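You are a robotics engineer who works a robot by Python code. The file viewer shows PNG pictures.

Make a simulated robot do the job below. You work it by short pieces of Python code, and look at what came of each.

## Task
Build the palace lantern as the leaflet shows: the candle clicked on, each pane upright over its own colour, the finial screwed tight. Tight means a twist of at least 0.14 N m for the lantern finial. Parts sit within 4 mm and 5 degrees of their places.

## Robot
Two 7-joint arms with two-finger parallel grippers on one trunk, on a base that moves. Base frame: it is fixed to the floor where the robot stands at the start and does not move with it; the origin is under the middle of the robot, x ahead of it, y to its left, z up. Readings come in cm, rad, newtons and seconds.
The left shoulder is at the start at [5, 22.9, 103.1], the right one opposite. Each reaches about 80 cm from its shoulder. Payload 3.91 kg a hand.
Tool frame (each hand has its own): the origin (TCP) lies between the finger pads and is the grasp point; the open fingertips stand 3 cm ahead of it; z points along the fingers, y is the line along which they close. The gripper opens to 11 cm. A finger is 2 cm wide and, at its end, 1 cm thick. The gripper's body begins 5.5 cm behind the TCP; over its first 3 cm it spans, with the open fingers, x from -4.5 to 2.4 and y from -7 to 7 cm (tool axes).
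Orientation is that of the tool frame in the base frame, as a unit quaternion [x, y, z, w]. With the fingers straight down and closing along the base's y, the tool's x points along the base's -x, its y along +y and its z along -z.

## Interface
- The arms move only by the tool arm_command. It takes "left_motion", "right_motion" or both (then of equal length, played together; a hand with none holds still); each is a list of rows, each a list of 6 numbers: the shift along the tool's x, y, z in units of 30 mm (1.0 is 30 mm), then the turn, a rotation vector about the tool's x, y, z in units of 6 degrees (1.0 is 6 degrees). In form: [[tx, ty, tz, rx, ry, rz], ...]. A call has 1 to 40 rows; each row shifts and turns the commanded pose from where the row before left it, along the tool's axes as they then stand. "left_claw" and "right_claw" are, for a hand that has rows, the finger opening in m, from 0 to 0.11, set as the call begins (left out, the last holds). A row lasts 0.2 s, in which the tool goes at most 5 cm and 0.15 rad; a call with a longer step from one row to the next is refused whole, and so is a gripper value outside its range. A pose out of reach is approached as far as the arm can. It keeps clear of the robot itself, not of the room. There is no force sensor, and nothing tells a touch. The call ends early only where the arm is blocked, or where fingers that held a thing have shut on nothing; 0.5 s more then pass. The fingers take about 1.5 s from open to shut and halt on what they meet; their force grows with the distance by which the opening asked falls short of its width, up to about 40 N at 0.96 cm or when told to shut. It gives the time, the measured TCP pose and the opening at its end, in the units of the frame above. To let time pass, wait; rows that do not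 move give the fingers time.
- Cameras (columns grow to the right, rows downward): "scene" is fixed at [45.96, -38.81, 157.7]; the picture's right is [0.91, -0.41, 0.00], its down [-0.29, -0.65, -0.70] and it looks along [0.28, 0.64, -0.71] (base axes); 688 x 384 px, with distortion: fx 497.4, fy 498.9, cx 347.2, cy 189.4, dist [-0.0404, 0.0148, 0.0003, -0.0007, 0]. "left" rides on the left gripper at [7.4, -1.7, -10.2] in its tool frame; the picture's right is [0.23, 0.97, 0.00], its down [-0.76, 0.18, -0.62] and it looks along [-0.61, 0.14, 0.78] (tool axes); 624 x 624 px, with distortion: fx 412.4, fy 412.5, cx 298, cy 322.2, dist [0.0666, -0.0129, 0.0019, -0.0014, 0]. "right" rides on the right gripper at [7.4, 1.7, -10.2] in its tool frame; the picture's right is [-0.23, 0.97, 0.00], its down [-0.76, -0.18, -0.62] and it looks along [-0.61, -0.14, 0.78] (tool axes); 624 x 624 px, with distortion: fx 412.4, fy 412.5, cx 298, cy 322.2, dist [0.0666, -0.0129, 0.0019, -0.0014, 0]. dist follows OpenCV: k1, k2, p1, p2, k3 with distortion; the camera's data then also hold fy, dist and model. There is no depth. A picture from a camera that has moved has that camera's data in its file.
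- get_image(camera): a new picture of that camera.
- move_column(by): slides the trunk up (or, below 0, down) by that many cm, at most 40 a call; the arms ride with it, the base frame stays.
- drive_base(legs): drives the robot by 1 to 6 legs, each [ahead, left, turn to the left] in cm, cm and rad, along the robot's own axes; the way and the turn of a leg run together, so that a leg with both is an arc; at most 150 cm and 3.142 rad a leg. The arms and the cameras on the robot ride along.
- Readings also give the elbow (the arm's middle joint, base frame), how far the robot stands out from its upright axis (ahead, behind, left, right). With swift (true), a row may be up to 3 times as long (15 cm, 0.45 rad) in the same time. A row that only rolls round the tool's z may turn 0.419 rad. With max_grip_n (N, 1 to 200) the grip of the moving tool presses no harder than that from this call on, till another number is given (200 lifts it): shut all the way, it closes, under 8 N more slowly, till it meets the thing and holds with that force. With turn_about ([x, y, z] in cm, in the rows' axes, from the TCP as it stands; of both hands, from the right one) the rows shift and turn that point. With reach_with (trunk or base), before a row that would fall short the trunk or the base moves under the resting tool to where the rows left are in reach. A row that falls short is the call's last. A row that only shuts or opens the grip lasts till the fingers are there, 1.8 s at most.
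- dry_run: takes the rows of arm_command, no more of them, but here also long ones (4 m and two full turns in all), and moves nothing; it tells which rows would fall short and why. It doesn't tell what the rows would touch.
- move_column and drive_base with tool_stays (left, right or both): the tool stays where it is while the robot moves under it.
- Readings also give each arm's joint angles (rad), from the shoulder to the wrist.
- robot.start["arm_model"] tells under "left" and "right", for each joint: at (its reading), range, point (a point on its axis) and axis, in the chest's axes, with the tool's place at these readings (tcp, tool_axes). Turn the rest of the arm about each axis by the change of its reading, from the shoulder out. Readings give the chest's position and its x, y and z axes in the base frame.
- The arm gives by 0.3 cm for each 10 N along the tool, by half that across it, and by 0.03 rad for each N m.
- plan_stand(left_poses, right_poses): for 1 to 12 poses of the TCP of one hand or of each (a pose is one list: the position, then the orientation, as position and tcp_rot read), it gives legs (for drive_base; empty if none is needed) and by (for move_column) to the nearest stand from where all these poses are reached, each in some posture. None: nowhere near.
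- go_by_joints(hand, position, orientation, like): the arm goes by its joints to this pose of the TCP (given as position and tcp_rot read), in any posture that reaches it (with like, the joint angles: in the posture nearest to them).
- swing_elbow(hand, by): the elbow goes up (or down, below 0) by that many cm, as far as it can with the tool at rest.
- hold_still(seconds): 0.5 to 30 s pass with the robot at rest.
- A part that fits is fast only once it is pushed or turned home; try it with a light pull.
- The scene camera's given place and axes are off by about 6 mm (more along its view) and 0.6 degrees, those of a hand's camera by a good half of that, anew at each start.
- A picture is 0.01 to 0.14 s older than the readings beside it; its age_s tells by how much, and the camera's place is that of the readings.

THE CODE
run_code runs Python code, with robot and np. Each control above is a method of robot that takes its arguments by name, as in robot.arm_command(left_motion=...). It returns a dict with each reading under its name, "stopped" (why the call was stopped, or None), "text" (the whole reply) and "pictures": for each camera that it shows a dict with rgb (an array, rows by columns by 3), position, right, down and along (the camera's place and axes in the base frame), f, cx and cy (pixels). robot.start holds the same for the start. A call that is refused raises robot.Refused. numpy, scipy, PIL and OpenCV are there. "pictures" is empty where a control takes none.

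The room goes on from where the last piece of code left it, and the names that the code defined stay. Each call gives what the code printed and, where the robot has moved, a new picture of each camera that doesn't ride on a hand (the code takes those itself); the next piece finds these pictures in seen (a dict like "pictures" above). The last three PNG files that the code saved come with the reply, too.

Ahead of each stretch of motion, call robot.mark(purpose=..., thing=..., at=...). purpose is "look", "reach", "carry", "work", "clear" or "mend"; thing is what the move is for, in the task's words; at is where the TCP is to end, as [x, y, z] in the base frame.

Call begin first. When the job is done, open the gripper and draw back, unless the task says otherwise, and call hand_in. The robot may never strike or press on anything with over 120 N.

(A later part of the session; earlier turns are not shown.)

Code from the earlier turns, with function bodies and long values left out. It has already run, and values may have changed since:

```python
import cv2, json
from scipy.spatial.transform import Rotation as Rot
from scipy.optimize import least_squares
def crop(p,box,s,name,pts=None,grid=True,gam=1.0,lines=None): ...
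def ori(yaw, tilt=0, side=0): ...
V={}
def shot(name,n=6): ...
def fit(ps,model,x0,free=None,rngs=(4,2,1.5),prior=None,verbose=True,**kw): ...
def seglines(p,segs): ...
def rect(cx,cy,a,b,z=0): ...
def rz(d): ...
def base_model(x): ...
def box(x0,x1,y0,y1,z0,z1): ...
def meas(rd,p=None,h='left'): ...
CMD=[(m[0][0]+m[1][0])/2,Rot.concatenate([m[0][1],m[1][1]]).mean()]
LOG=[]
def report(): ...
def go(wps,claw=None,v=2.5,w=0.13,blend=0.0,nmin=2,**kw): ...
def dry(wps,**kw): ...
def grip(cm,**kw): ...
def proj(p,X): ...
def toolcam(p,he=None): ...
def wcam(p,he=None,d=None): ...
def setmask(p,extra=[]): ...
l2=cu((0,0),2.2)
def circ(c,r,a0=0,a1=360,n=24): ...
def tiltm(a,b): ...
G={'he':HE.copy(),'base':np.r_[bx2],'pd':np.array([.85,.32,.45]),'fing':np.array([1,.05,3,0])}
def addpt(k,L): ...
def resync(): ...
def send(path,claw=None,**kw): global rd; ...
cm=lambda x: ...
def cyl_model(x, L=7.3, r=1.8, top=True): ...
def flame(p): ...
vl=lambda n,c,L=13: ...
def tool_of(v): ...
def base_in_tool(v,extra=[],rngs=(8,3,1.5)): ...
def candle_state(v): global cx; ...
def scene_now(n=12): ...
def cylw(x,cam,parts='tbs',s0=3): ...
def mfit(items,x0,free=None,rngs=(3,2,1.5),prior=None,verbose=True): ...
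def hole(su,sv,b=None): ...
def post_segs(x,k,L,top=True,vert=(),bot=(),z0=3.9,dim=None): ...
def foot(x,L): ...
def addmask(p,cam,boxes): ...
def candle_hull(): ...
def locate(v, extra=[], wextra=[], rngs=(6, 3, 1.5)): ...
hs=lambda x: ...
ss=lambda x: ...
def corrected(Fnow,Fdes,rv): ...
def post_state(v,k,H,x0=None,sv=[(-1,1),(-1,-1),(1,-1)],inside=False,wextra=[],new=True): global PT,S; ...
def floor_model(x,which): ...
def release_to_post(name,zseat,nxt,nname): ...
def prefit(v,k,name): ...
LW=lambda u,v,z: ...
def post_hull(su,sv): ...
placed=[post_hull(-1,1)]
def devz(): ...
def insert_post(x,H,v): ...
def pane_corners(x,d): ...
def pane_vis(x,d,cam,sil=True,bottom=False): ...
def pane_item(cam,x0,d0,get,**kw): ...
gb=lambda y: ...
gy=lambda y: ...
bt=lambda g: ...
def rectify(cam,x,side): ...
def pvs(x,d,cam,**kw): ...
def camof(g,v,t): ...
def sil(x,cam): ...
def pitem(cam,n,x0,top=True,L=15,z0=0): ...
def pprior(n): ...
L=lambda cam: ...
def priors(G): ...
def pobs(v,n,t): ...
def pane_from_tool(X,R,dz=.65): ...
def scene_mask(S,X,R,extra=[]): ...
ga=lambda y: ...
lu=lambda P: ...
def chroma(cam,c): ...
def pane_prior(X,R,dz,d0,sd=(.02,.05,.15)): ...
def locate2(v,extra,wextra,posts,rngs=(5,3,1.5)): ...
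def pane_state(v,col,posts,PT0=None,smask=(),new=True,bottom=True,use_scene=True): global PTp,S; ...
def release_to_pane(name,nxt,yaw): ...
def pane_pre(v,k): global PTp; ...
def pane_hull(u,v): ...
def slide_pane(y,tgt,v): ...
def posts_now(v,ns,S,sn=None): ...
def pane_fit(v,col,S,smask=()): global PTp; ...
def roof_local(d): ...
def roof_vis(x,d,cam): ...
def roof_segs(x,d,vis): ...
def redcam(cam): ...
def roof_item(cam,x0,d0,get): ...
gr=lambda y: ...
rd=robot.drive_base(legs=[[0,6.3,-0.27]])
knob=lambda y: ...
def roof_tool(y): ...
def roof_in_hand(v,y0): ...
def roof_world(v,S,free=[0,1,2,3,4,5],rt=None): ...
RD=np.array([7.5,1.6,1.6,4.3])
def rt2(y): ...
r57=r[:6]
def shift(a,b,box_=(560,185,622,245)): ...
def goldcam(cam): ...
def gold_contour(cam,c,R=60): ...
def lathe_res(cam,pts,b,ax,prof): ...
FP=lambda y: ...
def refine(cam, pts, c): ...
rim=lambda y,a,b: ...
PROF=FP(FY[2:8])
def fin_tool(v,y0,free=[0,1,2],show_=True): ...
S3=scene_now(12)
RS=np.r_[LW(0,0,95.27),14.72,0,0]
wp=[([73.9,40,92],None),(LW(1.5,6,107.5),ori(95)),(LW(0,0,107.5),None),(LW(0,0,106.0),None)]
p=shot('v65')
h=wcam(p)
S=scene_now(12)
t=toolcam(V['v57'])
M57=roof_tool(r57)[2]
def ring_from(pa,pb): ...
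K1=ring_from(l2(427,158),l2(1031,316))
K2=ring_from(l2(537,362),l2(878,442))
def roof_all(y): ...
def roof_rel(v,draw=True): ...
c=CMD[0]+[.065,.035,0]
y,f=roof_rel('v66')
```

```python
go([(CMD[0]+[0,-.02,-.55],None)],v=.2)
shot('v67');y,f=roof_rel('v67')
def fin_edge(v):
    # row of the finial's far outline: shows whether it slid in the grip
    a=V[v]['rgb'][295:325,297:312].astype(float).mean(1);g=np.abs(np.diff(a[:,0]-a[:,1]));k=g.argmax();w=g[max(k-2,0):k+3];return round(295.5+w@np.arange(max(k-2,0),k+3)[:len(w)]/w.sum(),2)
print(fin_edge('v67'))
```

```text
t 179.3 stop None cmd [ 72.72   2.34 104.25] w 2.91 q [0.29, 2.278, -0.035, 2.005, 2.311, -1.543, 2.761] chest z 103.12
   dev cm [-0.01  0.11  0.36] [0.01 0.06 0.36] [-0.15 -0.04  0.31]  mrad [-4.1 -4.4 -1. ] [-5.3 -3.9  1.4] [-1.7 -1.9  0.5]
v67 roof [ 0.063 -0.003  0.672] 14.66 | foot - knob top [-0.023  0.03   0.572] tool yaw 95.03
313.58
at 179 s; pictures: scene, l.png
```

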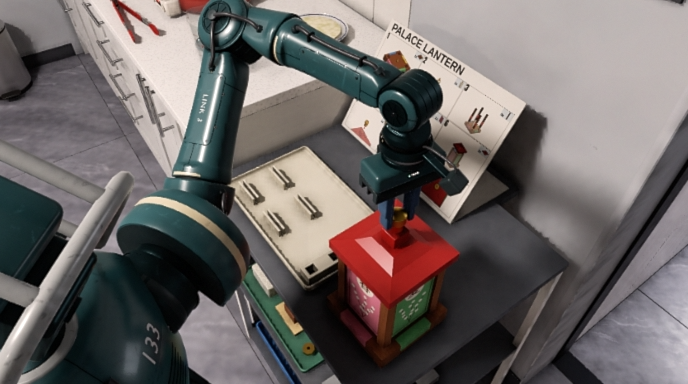

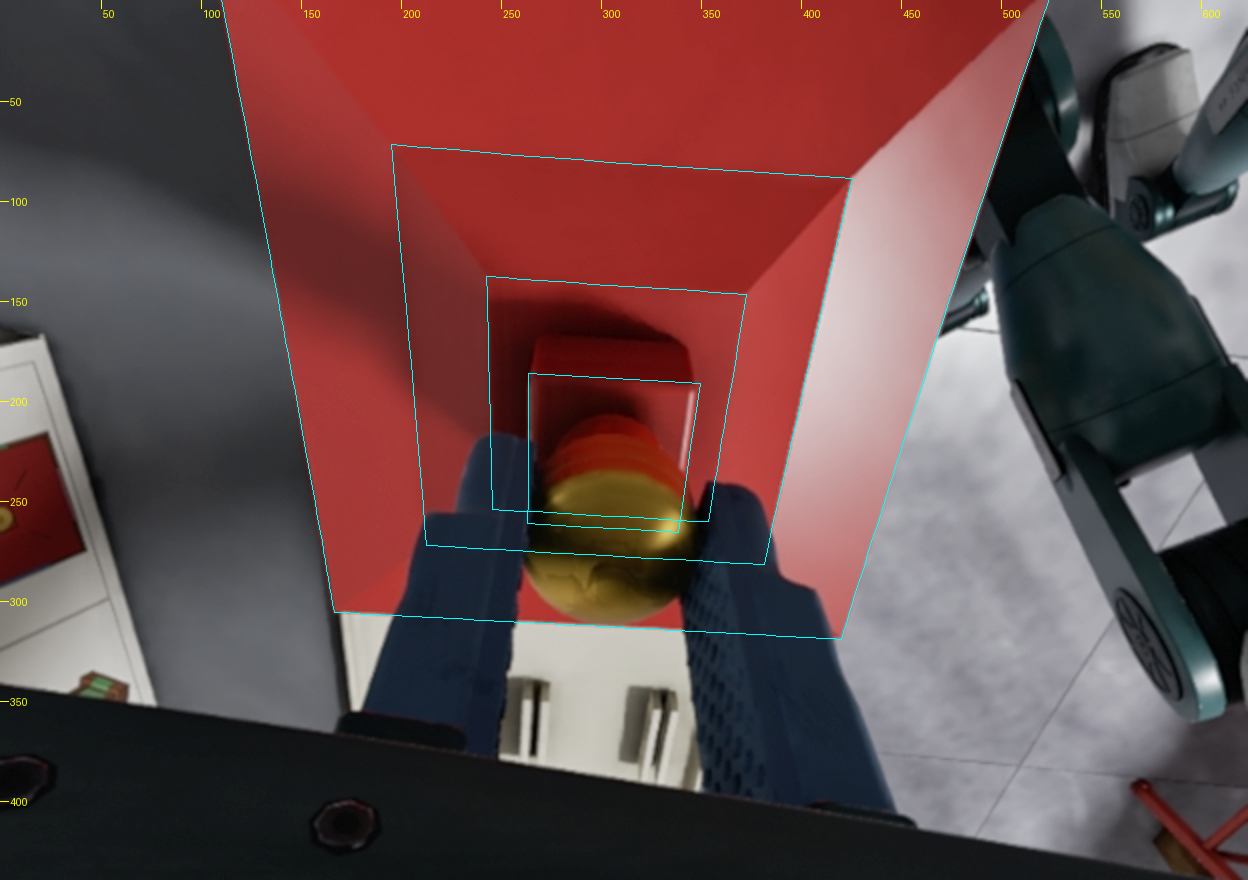

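```python
def yawdev(): return np.mean([(b*CMD[1].inv()).as_rotvec()[2] for a,b in LOG[-1][2]])*1e3
def turn(deg,dz=0,step=15,claw=None,**kw):
    n=int(np.ceil(abs(deg)/step));X0,R0_=CMD[0].copy(),CMD[1]
    send([(X0+[0,0,dz*(i+1)/n],R0_*Rot.from_euler('z',deg*(i+1)/n,degrees=True)) for i in range(n)],claw,**kw)
NV=[68]
def state():
    v='v%d'%NV[0];NV[0]+=1;shot(v);y,f=roof_rel(v);print('   devz',round(devz(),2),'yaw lag mrad',round(yawdev(),1),'edge',fin_edge(v),rd['left joints allow a turn about the tool\'s z of']);return y,f
robot.mark(purpose='work',thing='finial',at=[72.7,2.34,104.0])
turn(90,max_grip_n=12);y,f=state()
```

```text
t 180.9 stop None cmd [ 72.72   2.34 104.25] w 2.88 q [0.229, 1.977, 0.22, 2.0, 2.14, -1.791, 1.382] chest z 103.11
   dev cm [-0.04 -0.04  0.3 ] [0.16 0.   0.37] [-0.06 -0.09  0.27]  mrad [-0.1  2.   4.8] [-1.3  2.6  4.1] [-1.3  2.1  4. ]
v68 roof [ 0.043 -0.054  0.68 ] 14.55 | foot - knob top [0.039 0.014 0.538] tool yaw 5.24
   devz 0.31 yaw lag mrad 4.3 edge 313.83 [4.363, -1.92]
at 181 s; pictures: scene, l.png
```

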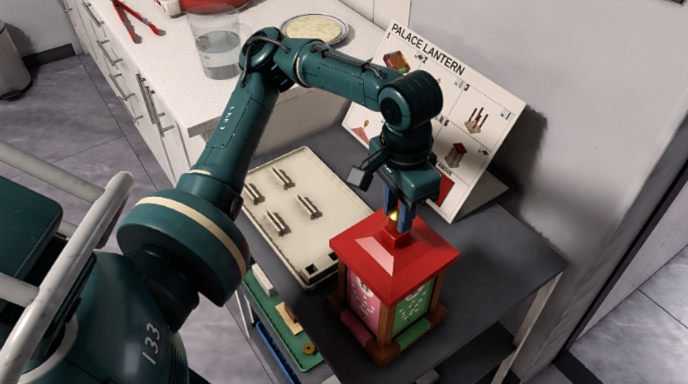

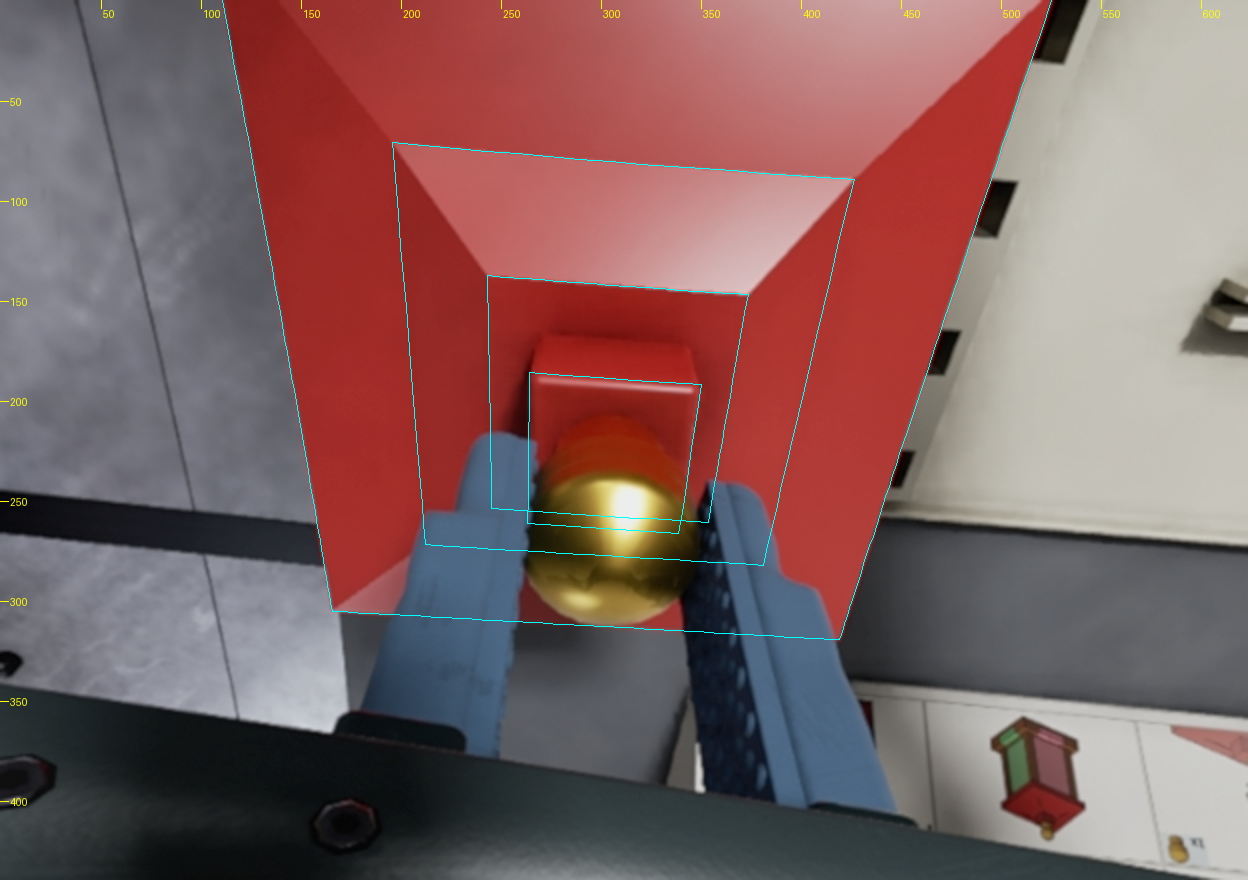

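```python
turn(90,dz=-.03);y,f=state();print(rd['left_elbow'])
```

```text
t 182.4 stop None cmd [ 72.72   2.34 104.22] w 2.88 q [0.243, 1.983, 0.201, 2.007, 2.14, -1.778, -0.19] chest z 103.14
   dev cm [-0.09 -0.02  0.29] [ 0.04 -0.09  0.31] [ 0.09 -0.05  0.2 ]  mrad [-2.6 -5.8  4.7] [-2.3 -3.7  6. ] [-4.6 -2.2  5.8]
v69 roof [ 0.071 -0.039  0.658] 14.42 | foot - knob top [ 0.022 -0.039  0.48 ] tool yaw -84.68
   devz 0.26 yaw lag mrad 5.5 edge 312.59 [2.793, -3.491]
[62.85, 29.96, 116.2]
at 182 s; pictures: scene, l.png
```

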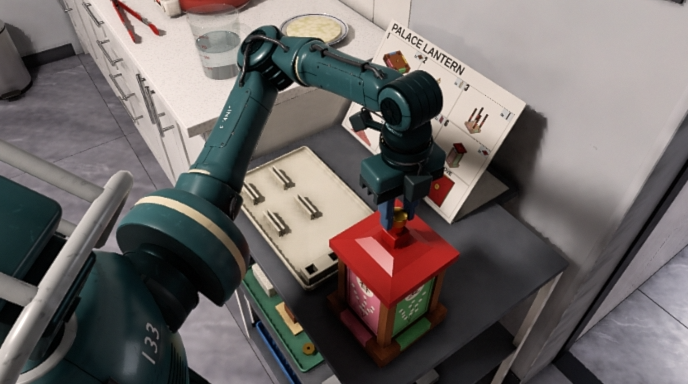

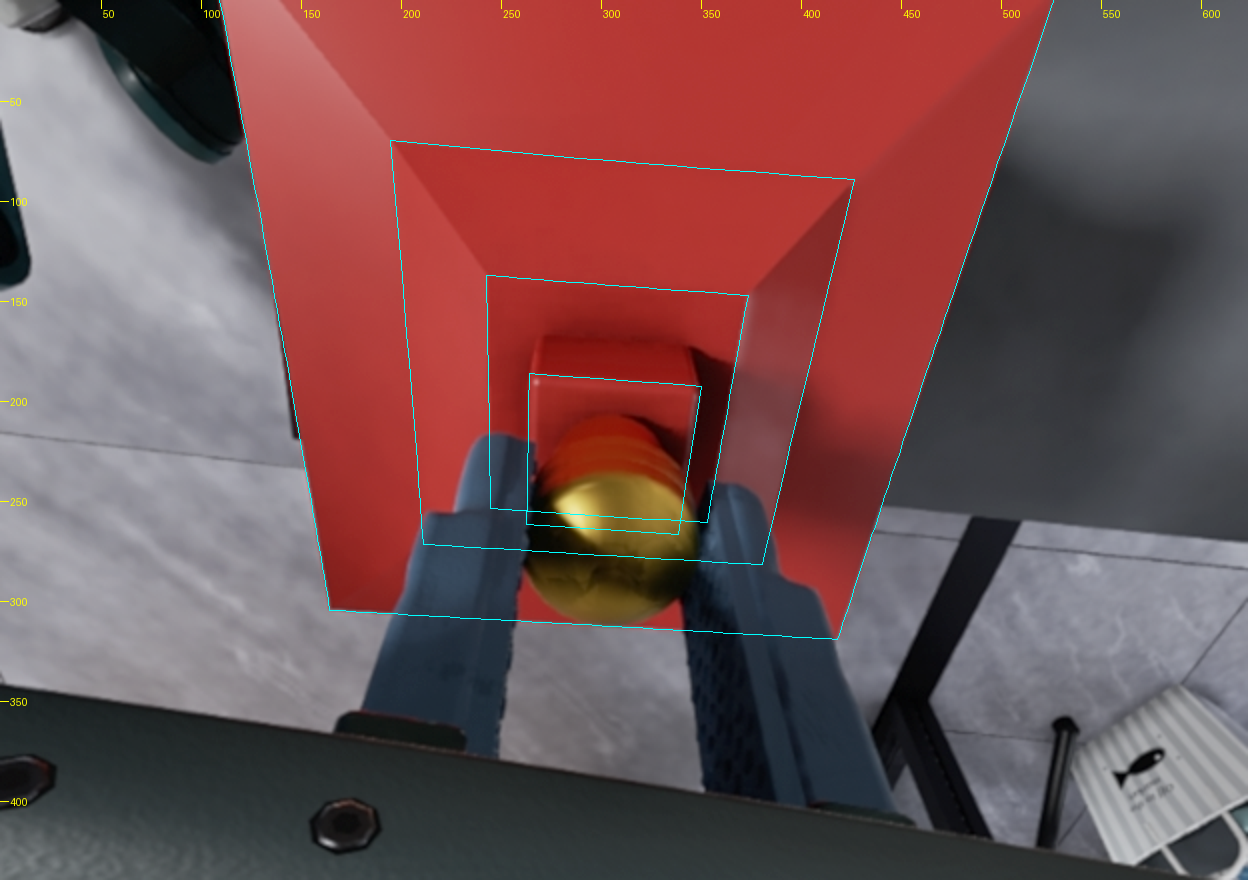

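```python
turn(135,dz=-.04,step=18);y,f=state();print(rd['left_elbow'])
```

```text
t 184.4 stop None cmd [ 72.72   2.34 104.18] w 2.88 q [0.215, 1.946, 0.255, 2.007, 2.121, -1.815, -2.525] chest z 103.16
   dev cm [0.03 0.04 0.22] [-0.04 -0.01  0.17] [0.18 0.04 0.3 ]  mrad [ 1.2 -2.6  4. ] [-0.9 -3.1  3.6] [-1.6 -2.6  2.6]
v70 roof [ 0.15  -0.024  0.623] 14.51 | foot - knob top [-0.03   0.014  0.425] tool yaw 140.19
   devz 0.23 yaw lag mrad 3.4 edge 312.67 [0.524, -5.934]
[63.74, 29.87, 114.95]
at 184 s; pictures: scene, l.png
```

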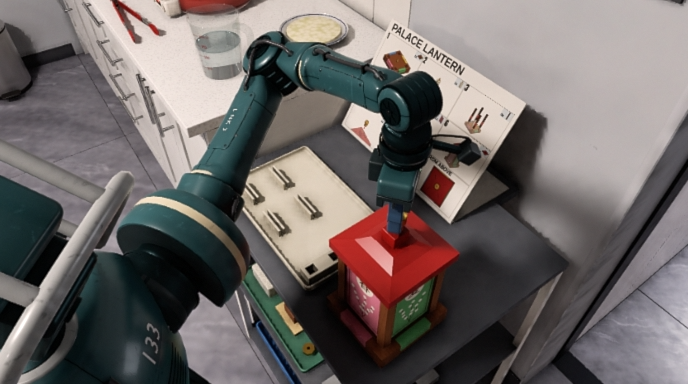

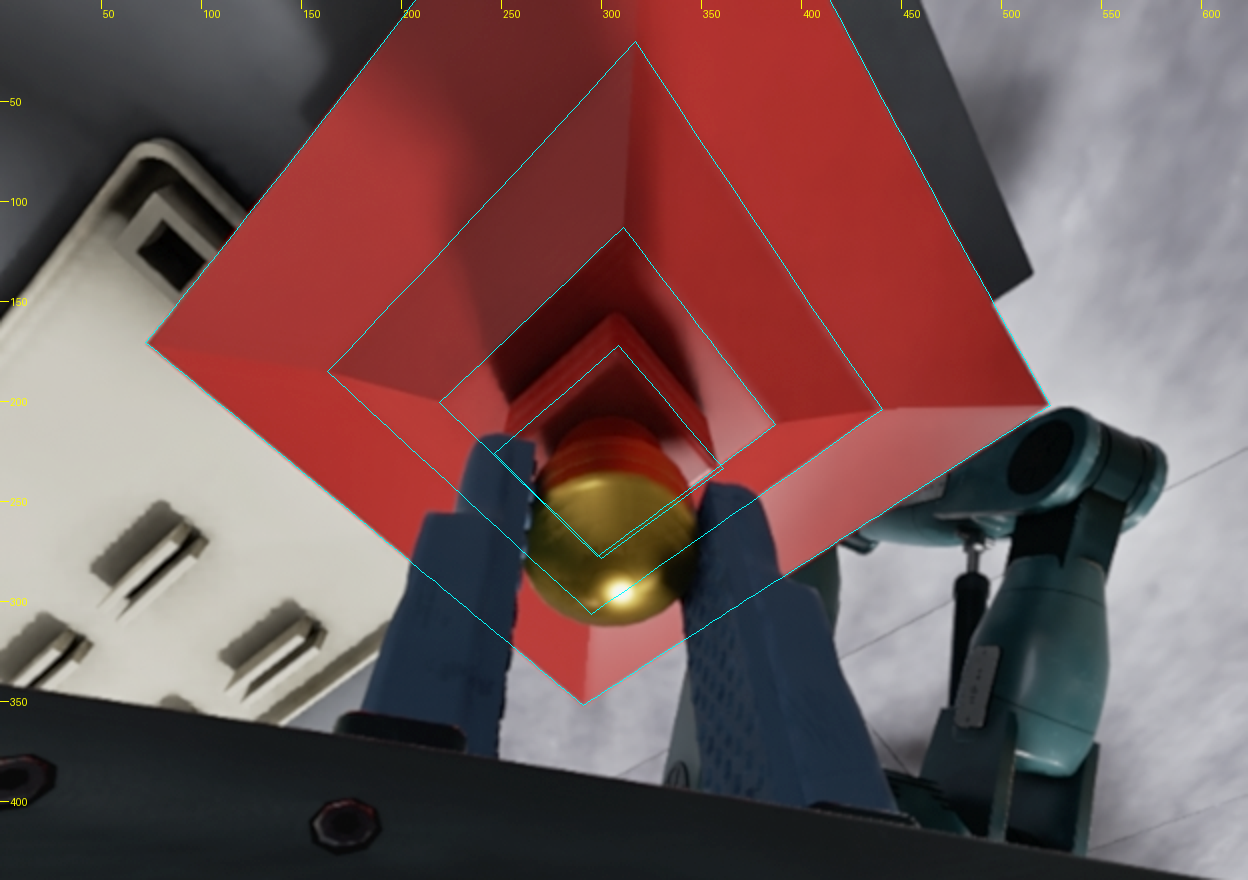

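```python
GAP=[f[2],f[2]]  # true gap estimate, last raw reading
def track():
    y,f=state();GAP[0]+=f[2]-GAP[1];GAP[1]=f[2];print('   GAP',round(GAP[0],3));return y,f
def rewind(deg,F):
    up=devz();X0,R0_=CMD[0]+[0,0,up],CMD[1];n=int(np.ceil(deg/22))
    send([(X0,R0_)]*3+[(X0,R0_*Rot.from_euler('z',-deg*(i+1)/n,degrees=True)) for i in range(n)],claw=4.2)
    grip(0,max_grip_n=F);y,f=state();GAP[1]=f[2]
rewind(315,10)
turn(180,dz=-.2,step=18);track()
turn(135,dz=-.07,step=18);track()
```

```text
t 188.5 stop None cmd [ 72.72   2.34 104.41] w 4.2 q [0.278, 2.356, -0.082, 2.004, 2.363, -1.484, 2.704] chest z 103.16
   dev cm [ 0.07  0.08 -0.03] [0.06 0.08 0.07] [0.24 0.11 0.05]  mrad [-0.1  2.8  1.8] [-1.9  3.6 -1.5] [ 0.2  1.3 -0.1]
t 189.9 stop None cmd [ 72.72   2.34 104.41] w 2.9 q [0.278, 2.356, -0.082, 2.004, 2.365, -1.484, 2.705] chest z 103.16
   dev cm [ 0.05  0.08 -0.04] [ 0.03  0.04 -0.  ] [0.21 0.09 0.05]  mrad [1.2 4.3 1.8] [-0.4  3.2  2.3] [-0.8  3.   1. ]
v71 roof [ 0.174 -0.032  0.679] 14.57 | foot - knob top [-0.04   0.065  0.379] tool yaw 95.1
   devz 0.0 yaw lag mrad 1.7 edge 313.9 [5.934, -0.349]
t 192.3 stop None cmd [ 72.72   2.34 104.21] w 2.9 q [0.239, 1.979, 0.209, 2.009, 2.138, -1.784, -0.194] chest z 103.1
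   dev cm [-0.06 -0.05  0.08] [-0.09 -0.05  0.12] [-0.02  0.12  0.16]  mrad [ 0.1 -2.8 -3.8] [ 1.  -2.5 -2.1] [-1.7 -2.2 -3.5]
v72 roof [0.007 0.09  0.658] 13.91 | foot - knob top [ 0.031 -0.077  0.318] tool yaw -85.17
   devz 0.12 yaw lag mrad -3.1 edge 314.63 [2.793, -3.491]
   GAP 0.364
t 194.3 stop None cmd [ 72.72   2.34 104.14] w 2.9 q [0.216, 1.929, 0.257, 2.011, 2.112, -1.824, -2.527] chest z 103.21
   dev cm [-0.03  0.17  0.24] [0.04 0.22 0.27] [0.05 0.13 0.15]  mrad [-4.4 -0.5 -4.2] [-3.4  1.8 -4.2] [-1.9  0.6 -4.8]
v73 roof [0.187 0.112 0.755] 13.86 | foot - knob top [-0.066  0.026  0.258] tool yaw 139.75
   devz 0.22 yaw lag mrad -4.4 edge 313.45 [0.524, -5.934]
   GAP 0.304
at 194 s; pictures: scene, l.png
```

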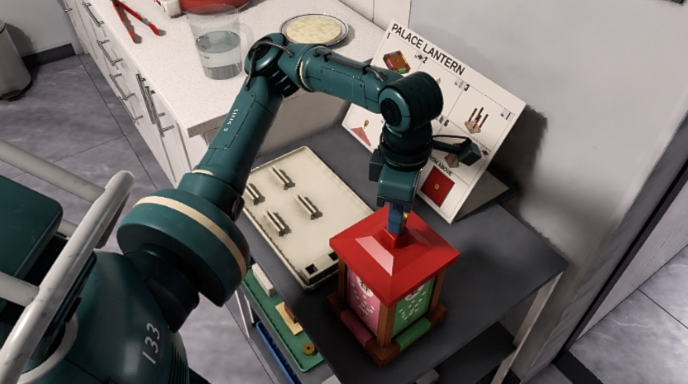

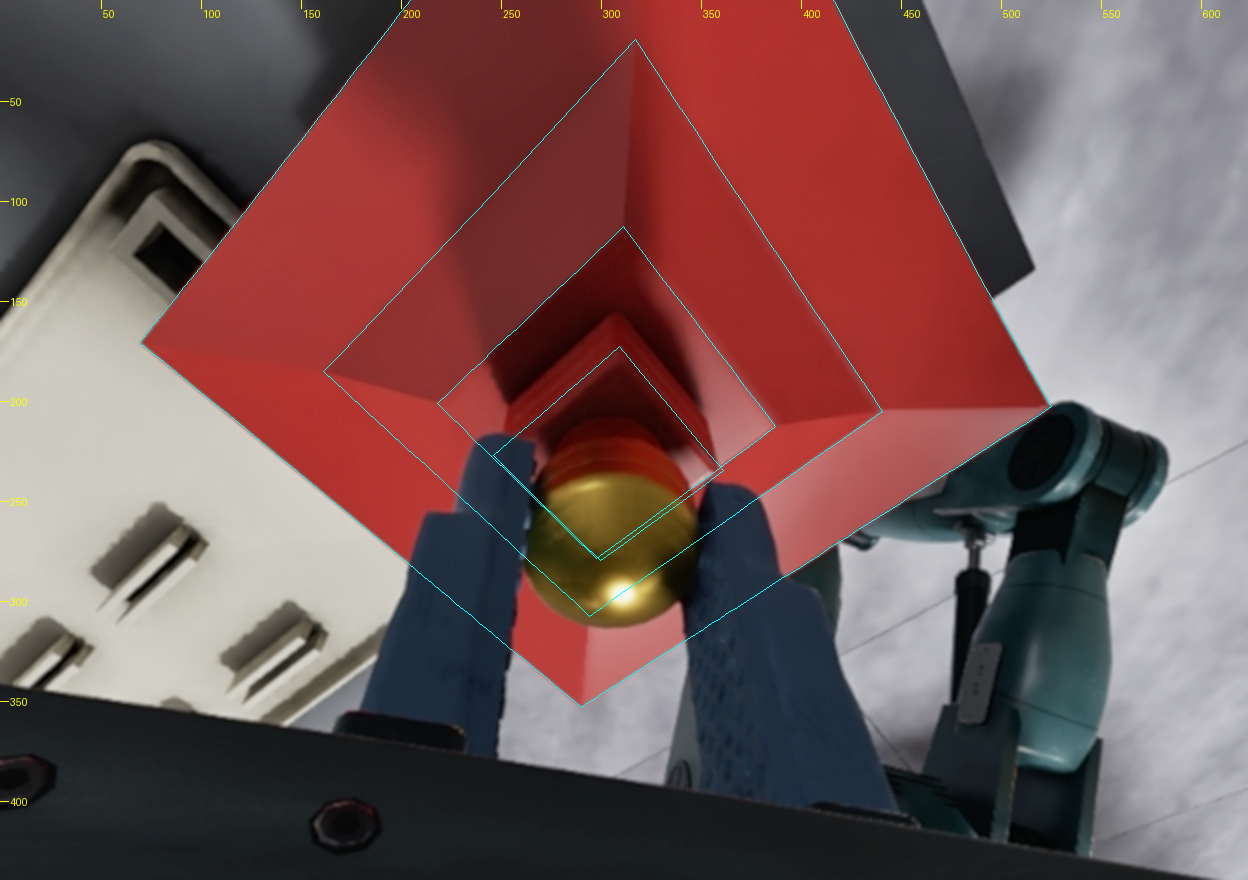

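```python
rewind(315,10)
turn(180,dz=-.2,step=18);track()
turn(135,dz=-.05,step=18);track()
S=scene_now(12);crop(S,(365,190,425,255),12,'a.png',gam=.7)
```

```text
t 198.4 stop None cmd [ 72.72   2.34 104.36] w 4.21 q [0.284, 2.349, -0.084, 2.009, 2.356, -1.484, 2.717] chest z 103.16
   dev cm [ 0.13  0.16 -0.07] [0.05 0.11 0.06] [ 0.1   0.17 -0.01]  mrad [-2.8 -0.1  9. ] [-3.4 -0.6  8.3] [-1.6 -0.7  8.2]
t 199.5 stop None cmd [ 72.72   2.34 104.36] w 2.9 q [0.278, 2.349, -0.08, 2.005, 2.36, -1.487, 2.712] chest z 103.16
   dev cm [ 0.09  0.11 -0.07] [-0.01  0.03  0.07] [0.08 0.1  0.01]  mrad [-0.2  5.7  1.8] [-1.9  5.7  3.2] [-0.6  4.2  3.6]
v74 roof [0.126 0.014 0.694] 14.14 | foot - knob top [-0.034  0.039  0.327] tool yaw 95.17
   devz 0.01 yaw lag mrad 2.9 edge 314.57 [5.934, -0.349]
t 202.1 stop None cmd [ 72.72   2.34 104.16] w 2.89 q [0.232, 1.969, 0.216, 2.009, 2.133, -1.791, -0.188] chest z 103.19
   dev cm [-0.06 -0.    0.12] [0.09 0.   0.12] [0.06 0.08 0.14]  mrad [ 1.4  1.5 -3.8] [ 2.7 -0.4 -0.1] [ 0.4  1.9 -1.5]
v75 roof [0.115 0.072 0.675] 13.63 | foot - knob top [ 0.011 -0.053  0.259] tool yaw -85.09
   devz 0.13 yaw lag mrad -1.8 edge 315.65 [2.793, -3.491]
   GAP 0.236
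t 204.2 stop None cmd [ 72.72   2.34 104.11] w 2.89 q [0.209, 1.925, 0.265, 2.009, 2.11, -1.827, -2.522] chest z 103.2
   dev cm [0.08 0.02 0.24] [0.12 0.04 0.06] [0.09 0.1  0.15]  mrad [ 0.7  1.9 -2.3] [-0.1  2.1 -0.9] [-2.3  1.7 -1.2]
v76 roof [ 0.212 -0.002  0.689] 13.76 | foot - knob top [-0.05   0.012  0.204] tool yaw 139.92
   devz 0.15 yaw lag mrad -1.5 edge 313.39 [0.524, -5.934]
   GAP 0.182
at 204 s; pictures: scene, l.png, a.png
```

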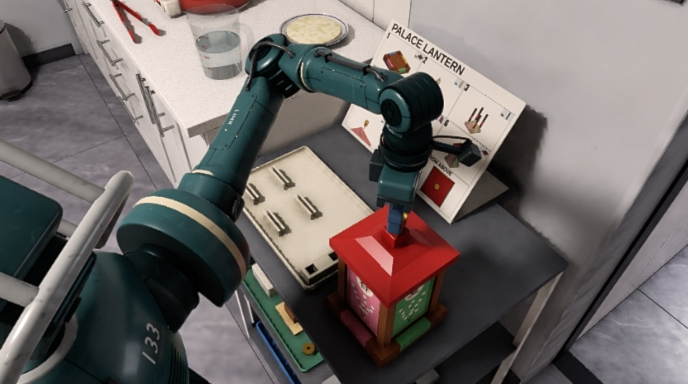

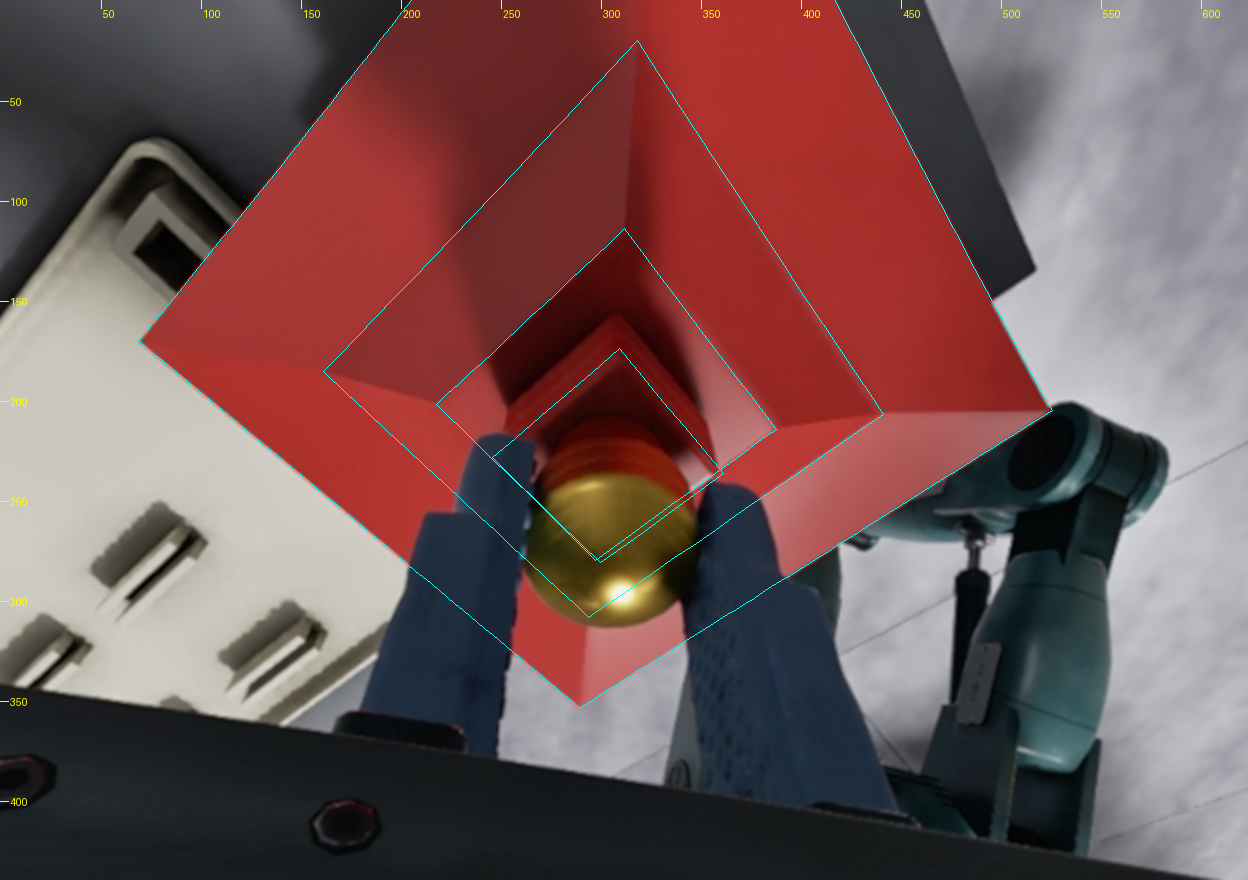

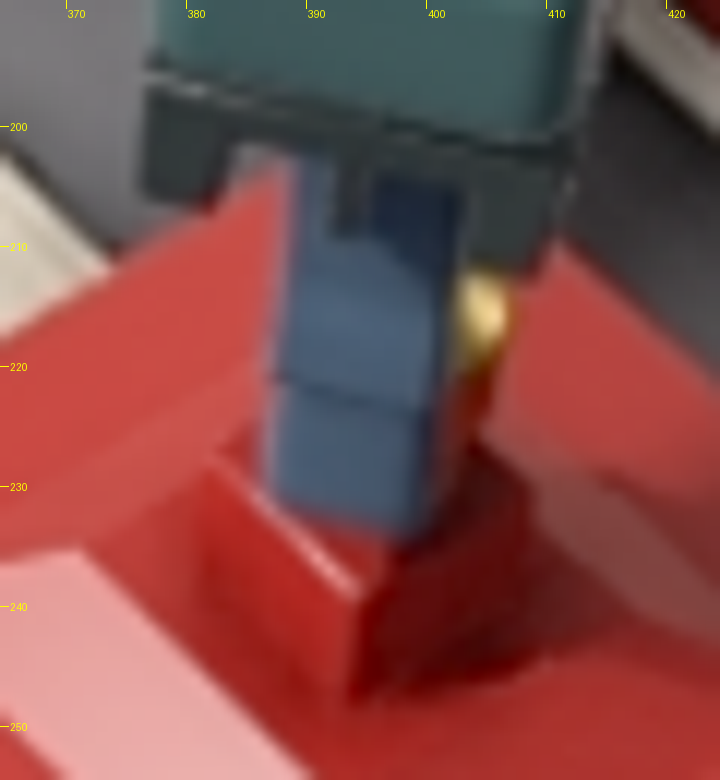

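```python
HIST=[]
def state(quiet=False):
    v='v%d'%NV[0];NV[0]+=1;shot(v);y,f=roof_rel(v);X,R=tool_of(v);e=fin_edge(v);tg=f[2]+(e-22.4*(f@R[:,0])-313.8)/16.6
    HIST.append((v,y[3],tg));print('   devz',round(devz(),2),'yaw lag',round(yawdev(),1),'edge',e,'TRUE GAP',round(tg,3));return y,f
_rep=report
def report():
    m=meas(rd);LOG.append((CMD[0].copy(),CMD[1],m));print('t',rd['time'],'w',rd['left_gripper_width'],'dev',(np.mean([a for a,b in m],0)-CMD[0]).round(2))
def stroke(segs,F=10,lim=13.0):
    global LEFT
    rewind(315,F);LEFT=315
    for i,d in enumerate(segs):
        turn(d,dz=-d/3600-(.12 if i==0 else 0),step=18);LEFT-=d;y,f=state()
        if y[3]<lim or (i>0 and devz()<.02):print('resists');return False
    return True
stroke([90,90,135])
```

```text
t 208.2 w 4.23 dev [ 0.02  0.1  -0.  ]
t 209.6 w 2.91 dev [-0.01  0.07 -0.01]
v77 roof [0.071 0.024 0.717] 14.18 | foot - knob top [-0.032  0.056  0.181] tool yaw 95.25
   devz -0.01 yaw lag 4.4 edge 316.4 TRUE GAP 0.417
t 211.1 w 2.91 dev [0.   0.06 0.12]
v78 roof [0.032 0.068 0.718] 13.36 | foot - knob top [0.07  0.006 0.166] tool yaw 4.68
   devz 0.12 yaw lag -5.6 edge 316.57 TRUE GAP 0.429
t 212.4 w 2.91 dev [ 0.   -0.01  0.03]
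v79 roof [0.077 0.041 0.635] 13.71 | foot - knob top [ 0.018 -0.069  0.121] tool yaw -85.19
   devz 0.03 yaw lag -3.3 edge 316.63 TRUE GAP 0.387
t 214.5 w 2.91 dev [0.   0.03 0.1 ]
v80 roof [ 0.132 -0.     0.728] 13.57 | foot - knob top [-0.063  0.033  0.086] tool yaw 139.87
   devz 0.1 yaw lag -2.3 edge 313.54 TRUE GAP 0.165
at 214 s; pictures: scene, l.png
```

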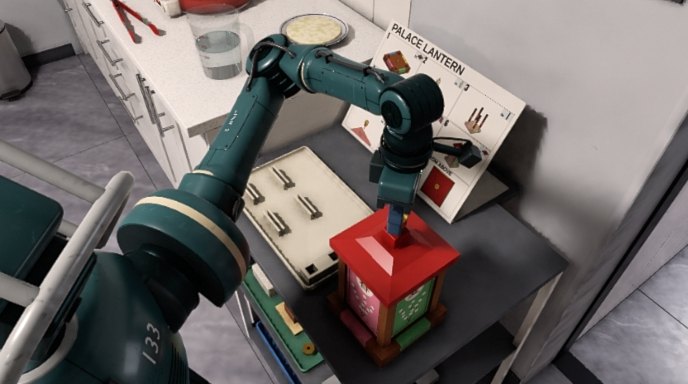

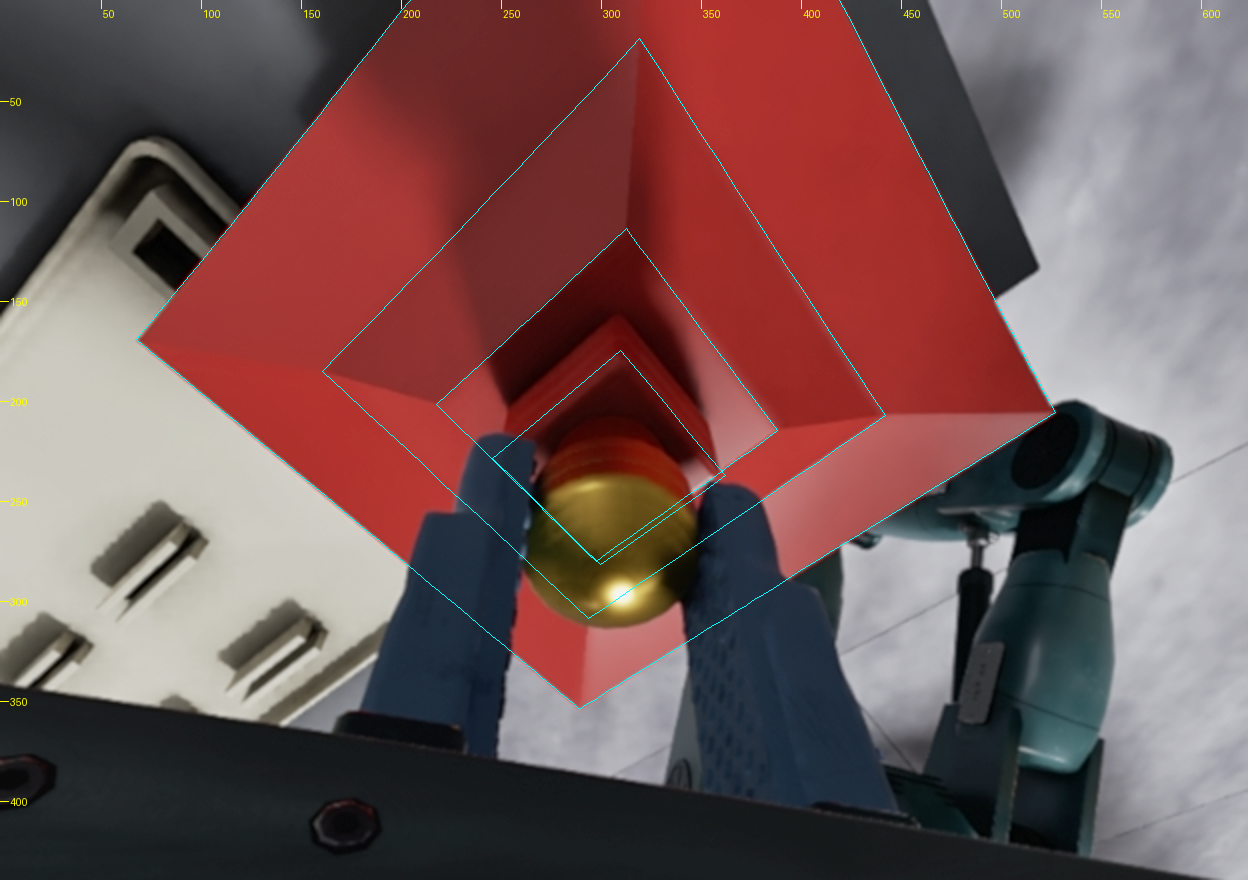

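```python
def stroke(segs,F=10,lim=12.9):
    global LEFT
    rewind(315,F);LEFT=315
    for i,d in enumerate(segs):
        turn(d,dz=-d/3600-(.15 if i==0 else 0),step=18);LEFT-=d;y,f=state()
        if y[3]<lim:print('resists');return False
    return True
stroke([105,105,105])
```

```text
t 218.5 w 4.21 dev [ 0.07 -0.01  0.06]
t 219.6 w 2.9 dev [-0.03  0.01  0.01]
v81 roof [ 0.038 -0.029  0.692] 14.01 | foot - knob top [-0.037  0.042  0.113] tool yaw 94.99
   devz 0.01 yaw lag -0.1 edge 316.63 TRUE GAP 0.345
t 221.3 w 2.9 dev [0.   0.03 0.1 ]
v82 roof [0.022 0.042 0.607] 13.63 | foot - knob top [ 0.043 -0.     0.104] tool yaw -10.16
   devz 0.1 yaw lag -2.7 edge 318.93 TRUE GAP 0.47
t 222.9 w 2.9 dev [ 0.08  0.08 -0.01]
v83 roof [0.196 0.096 0.605] 12.92 | foot - knob top [-0.014 -0.063 -0.039] tool yaw -114.86
   devz -0.01 yaw lag 2.4 edge 315.41 TRUE GAP 0.143
t 224.5 w 2.9 dev [-0.01 -0.01  0.07]
v84 roof [0.043 0.038 0.653] 12.56 | foot - knob top [ 0.037 -0.039 -0.016] tool yaw 140.03
   devz 0.07 yaw lag 0.7 edge 317.24 TRUE GAP 0.12
resists
at 224 s; pictures: scene, l.png
```

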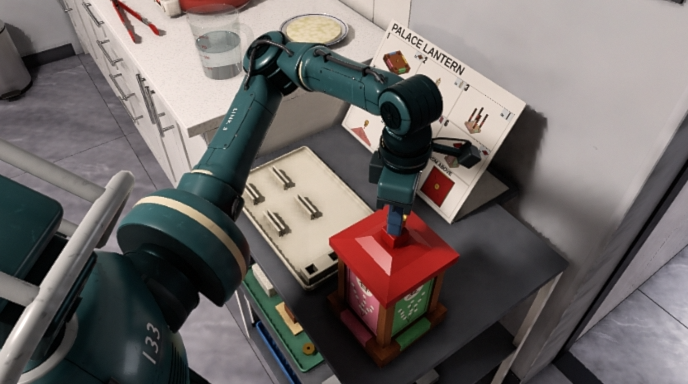

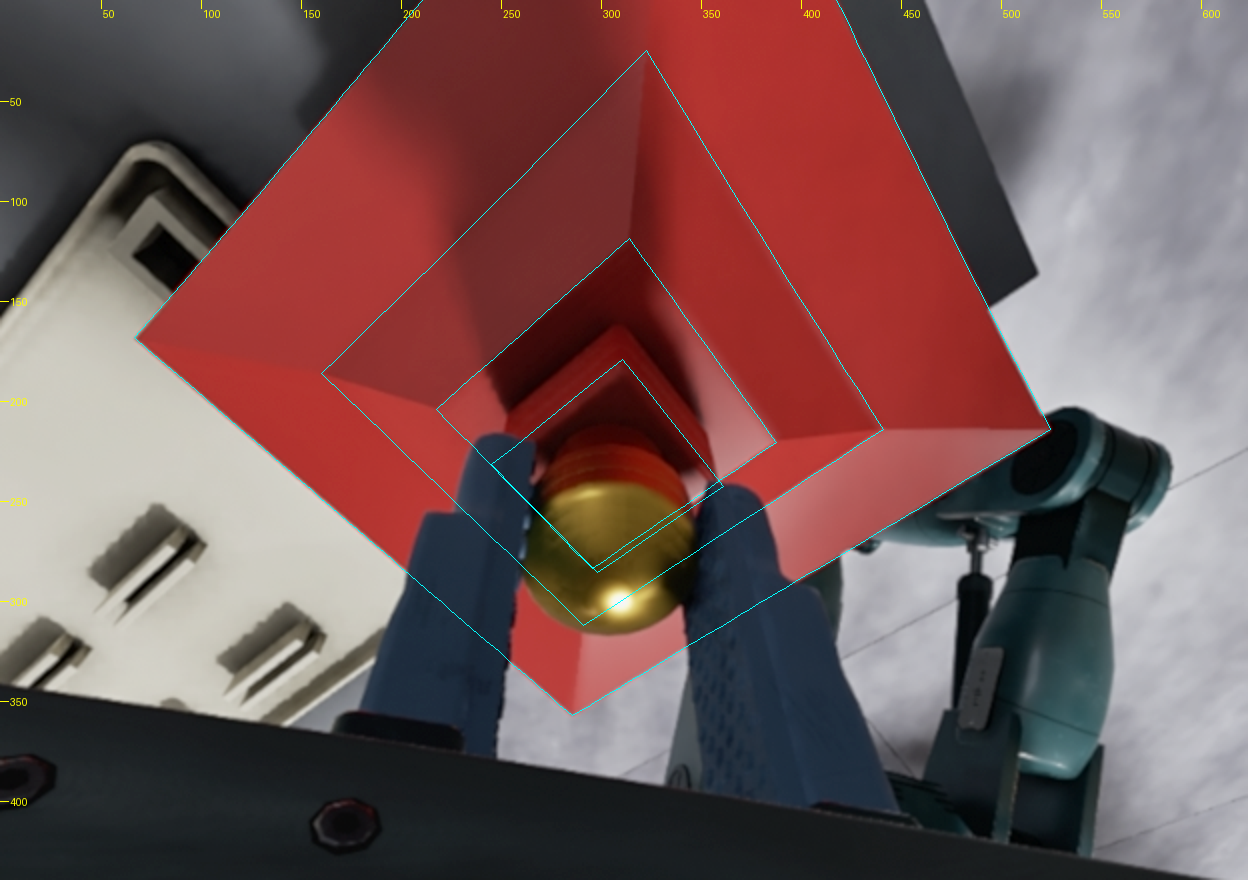

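```python
f0=roof_rel('v84',False)[1]
go([(CMD[0]-[0,0,.65],None)],v=.2)
y,f=state();print('slid',f0[2]-f[2],'force N',(.65-(f0[2]-f[2]))/.03)
```

```text
v84 roof [0.043 0.038 0.653] 12.56 | foot - knob top [ 0.037 -0.039 -0.016] tool yaw 140.03
t 225.7 w 2.9 dev [0.   0.06 0.32]
v85 roof [0.089 0.071 0.599] 13.73 | foot - knob top [ 0.023 -0.026 -0.368] tool yaw 139.91
   devz 0.32 yaw lag -1.4 edge 322.66 TRUE GAP 0.122
slid 0.3525806588356488 force N 9.913978038811708
at 226 s; pictures: scene, l.png
```

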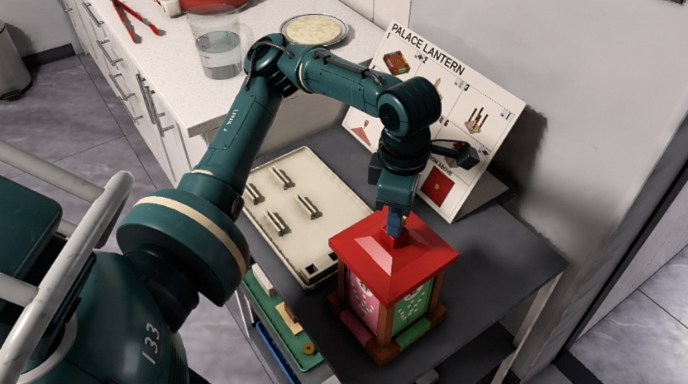

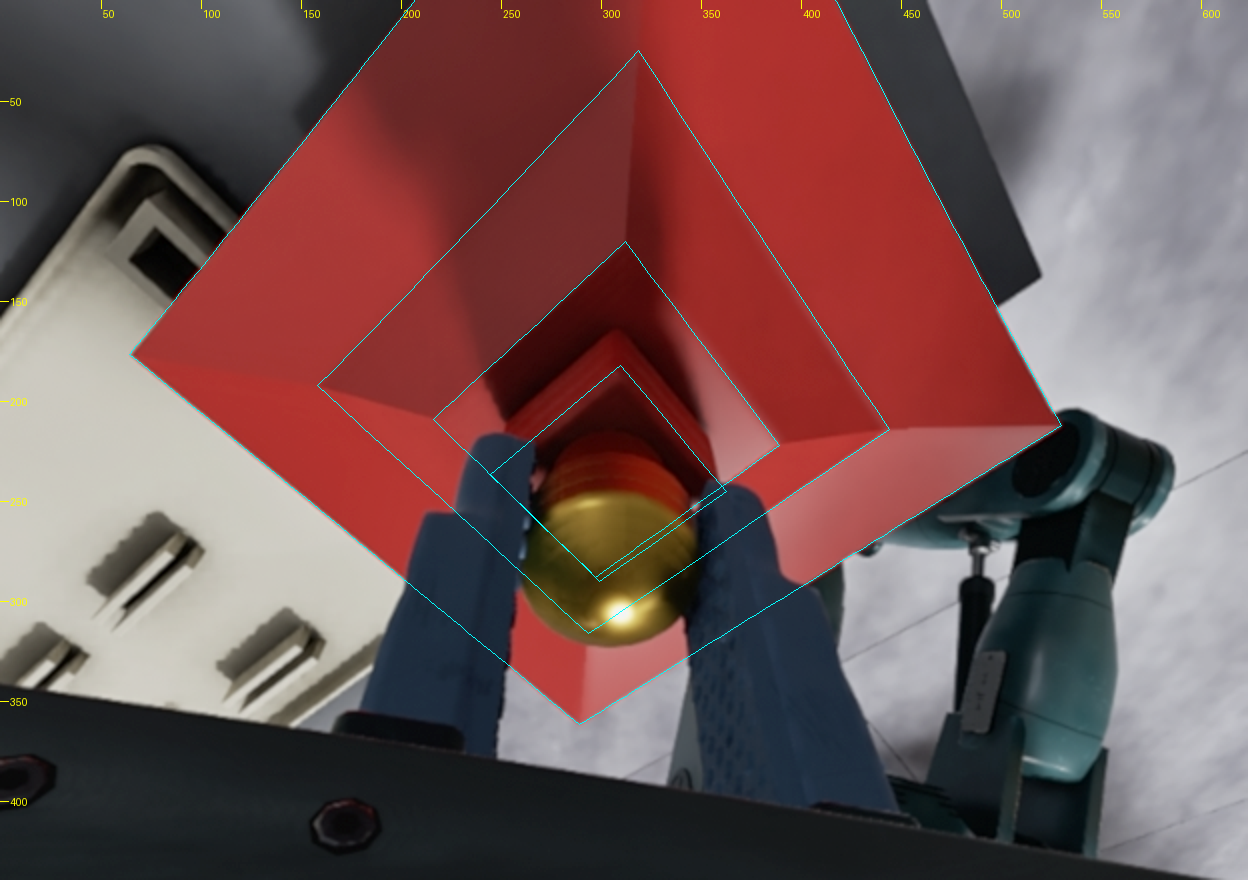

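```python
X0,R0_=CMD[0]+[0,0,.17],CMD[1]
send([(X0,R0_)]*2+[(X0,R0_*Rot.from_euler('z',5.5*(i+1),degrees=True)) for i in range(4)],claw=0,max_grip_n=19)
y,f=state();print(rd['left_joint angles'],rd['left joints allow a turn about the tool\'s z of'])
```

```text
t 227.2 w 2.89 dev [ 0.07 -0.04  0.12]
v86 roof [0.077 0.075 0.59 ] 12.4 | foot - knob top [ 0.077 -0.131 -0.396] tool yaw 118.79
   devz 0.12 yaw lag 13.8 edge 322.85 TRUE GAP -0.055
[0.19, 1.887, 0.291, 2.026, 2.082, -1.841, -2.868] [0.175, -6.283]
at 227 s; pictures: scene, l.png
```

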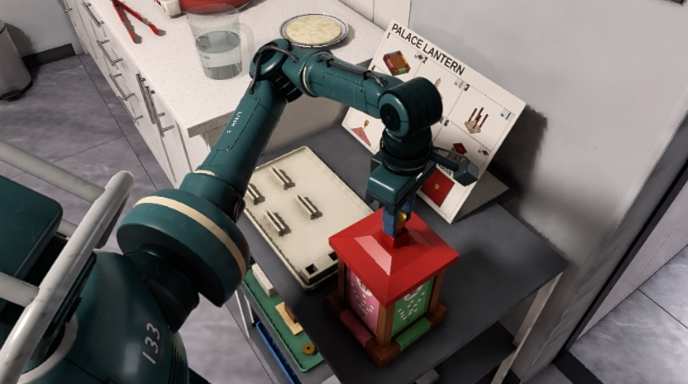

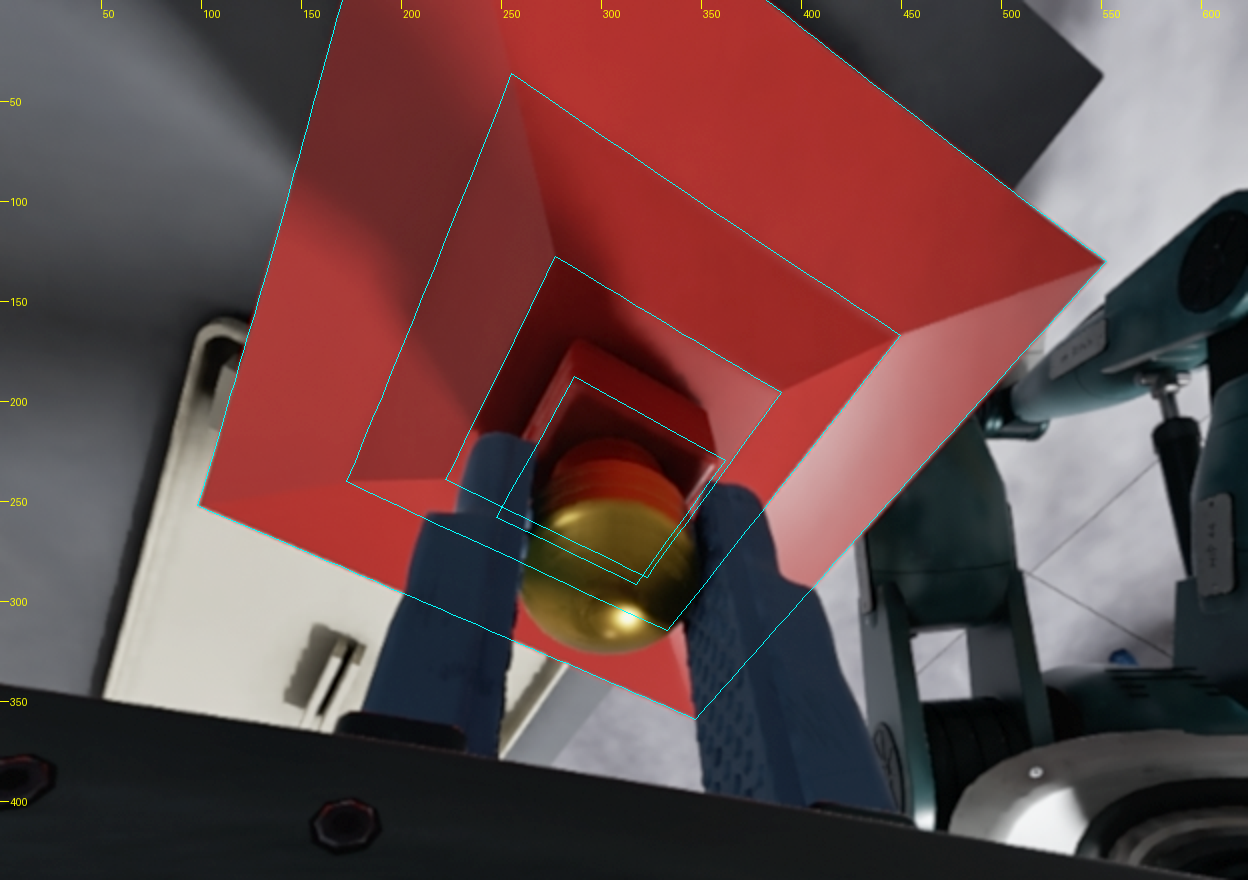

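```python
robot.mark(purpose='clear',thing='finial',at=[66.0,18.0,114.0])
c=CMD[0]+[0,0,.1];send([(c,CMD[1])]*3,claw=6,max_grip_n=200)
Rn=CMD[1]*Rot.from_euler('z',-60,degrees=True)
wp=[([c[0],c[1],110.5],None),([66,18,114],Rn)]
dry(wp,v=2.6)
go(wp,v=2.6,blend=.8)
S4=scene_now(20)
y=mfit([roof_item(S4,RS,RD,gr)],np.r_[RS-[0,0,0,.6,0,0],RD],free=[0,1,3,6],rngs=(2,1.5));print('roof',lu(y[:3]),y[3])
Sb=dict(S4);m=np.zeros((384,688),np.uint8);cv2.fillConvexPoly(m,cv2.convexHull(proj(S4,np.concatenate(placed).reshape(-1,3)).round().astype(np.int32)),1);Sb['mask']=cv2.dilate(m,np.ones((3,3),np.uint8))>0
fit(Sb,base_model,G['base'],free=[0,1,3],rngs=(2,1.5))
fl=np.concatenate([circ(np.r_[y[:2],99.65+z],r) for z,r in PROF[[0,3]]])
crop(S4,(315,190,470,375),6,'a.png',gam=.75)
crop(S4,(372,198,420,252),18,'b.png',gam=.75,lines=seglines(S4,fl))
print(rd['text'])
```

```text
t 227.9 w 5.94 dev [0.05 0.03 0.03]
every row is in reach
t 230.9 w 5.94 dev [ 0.08  0.09 -0.04]
mfit [72.656  2.273 95.27  13.895  0.     0.     7.481  1.6    1.6    4.335] sd [0.019 0.02  0.247 0.014] [(103, 0.07)]
roof [[-0.01  -0.055  0.663]] 13.894547744702937
fit [72.637  2.306 78.209 14.558  7.991  5.495  0.941  3.609  6.393  8.055] n 40 med 0.13
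time: 230.9
left_position: [66.12, 18.12, 113.93]
left_tcp_rot: [1.0, -0.018, 0.001, 0.001]
left_gripper_width: 5.94
left_joint angles: [0.908, 2.438, -0.323, 1.916, 2.377, -2.007, -2.386]
left_elbow: [46.48, 36.06, 118.98]
right_position: [48.12, -36.79, 101.61]
right_tcp_rot: [0.39, 0.921, 0.0, 0.0]
right_gripper_width: 10.99
right_joint angles: [1.969, 0.428, -1.506, 1.686, -1.18, 1.751, -1.836]
right_elbow: [21.54, -49.26, 114.56]
left joints allow a turn about the tool's z of: [0.524, -5.411]
trunk travel left (down, up): [-25.1, 25.2]
robot x, y, heading: [23.8, -3.0, -0.797]
stands out: [45.7, 29.5, 54.0, 39.8]
chest position: [23.72, -2.93, 103.09]
chest axes: [[0.6978, -0.7162, 0.0001], [0.7162, 0.6978, 0.0], [0.0, 0.0001, 1.0]]
at 231 s; pictures: scene, a.png, b.png
```

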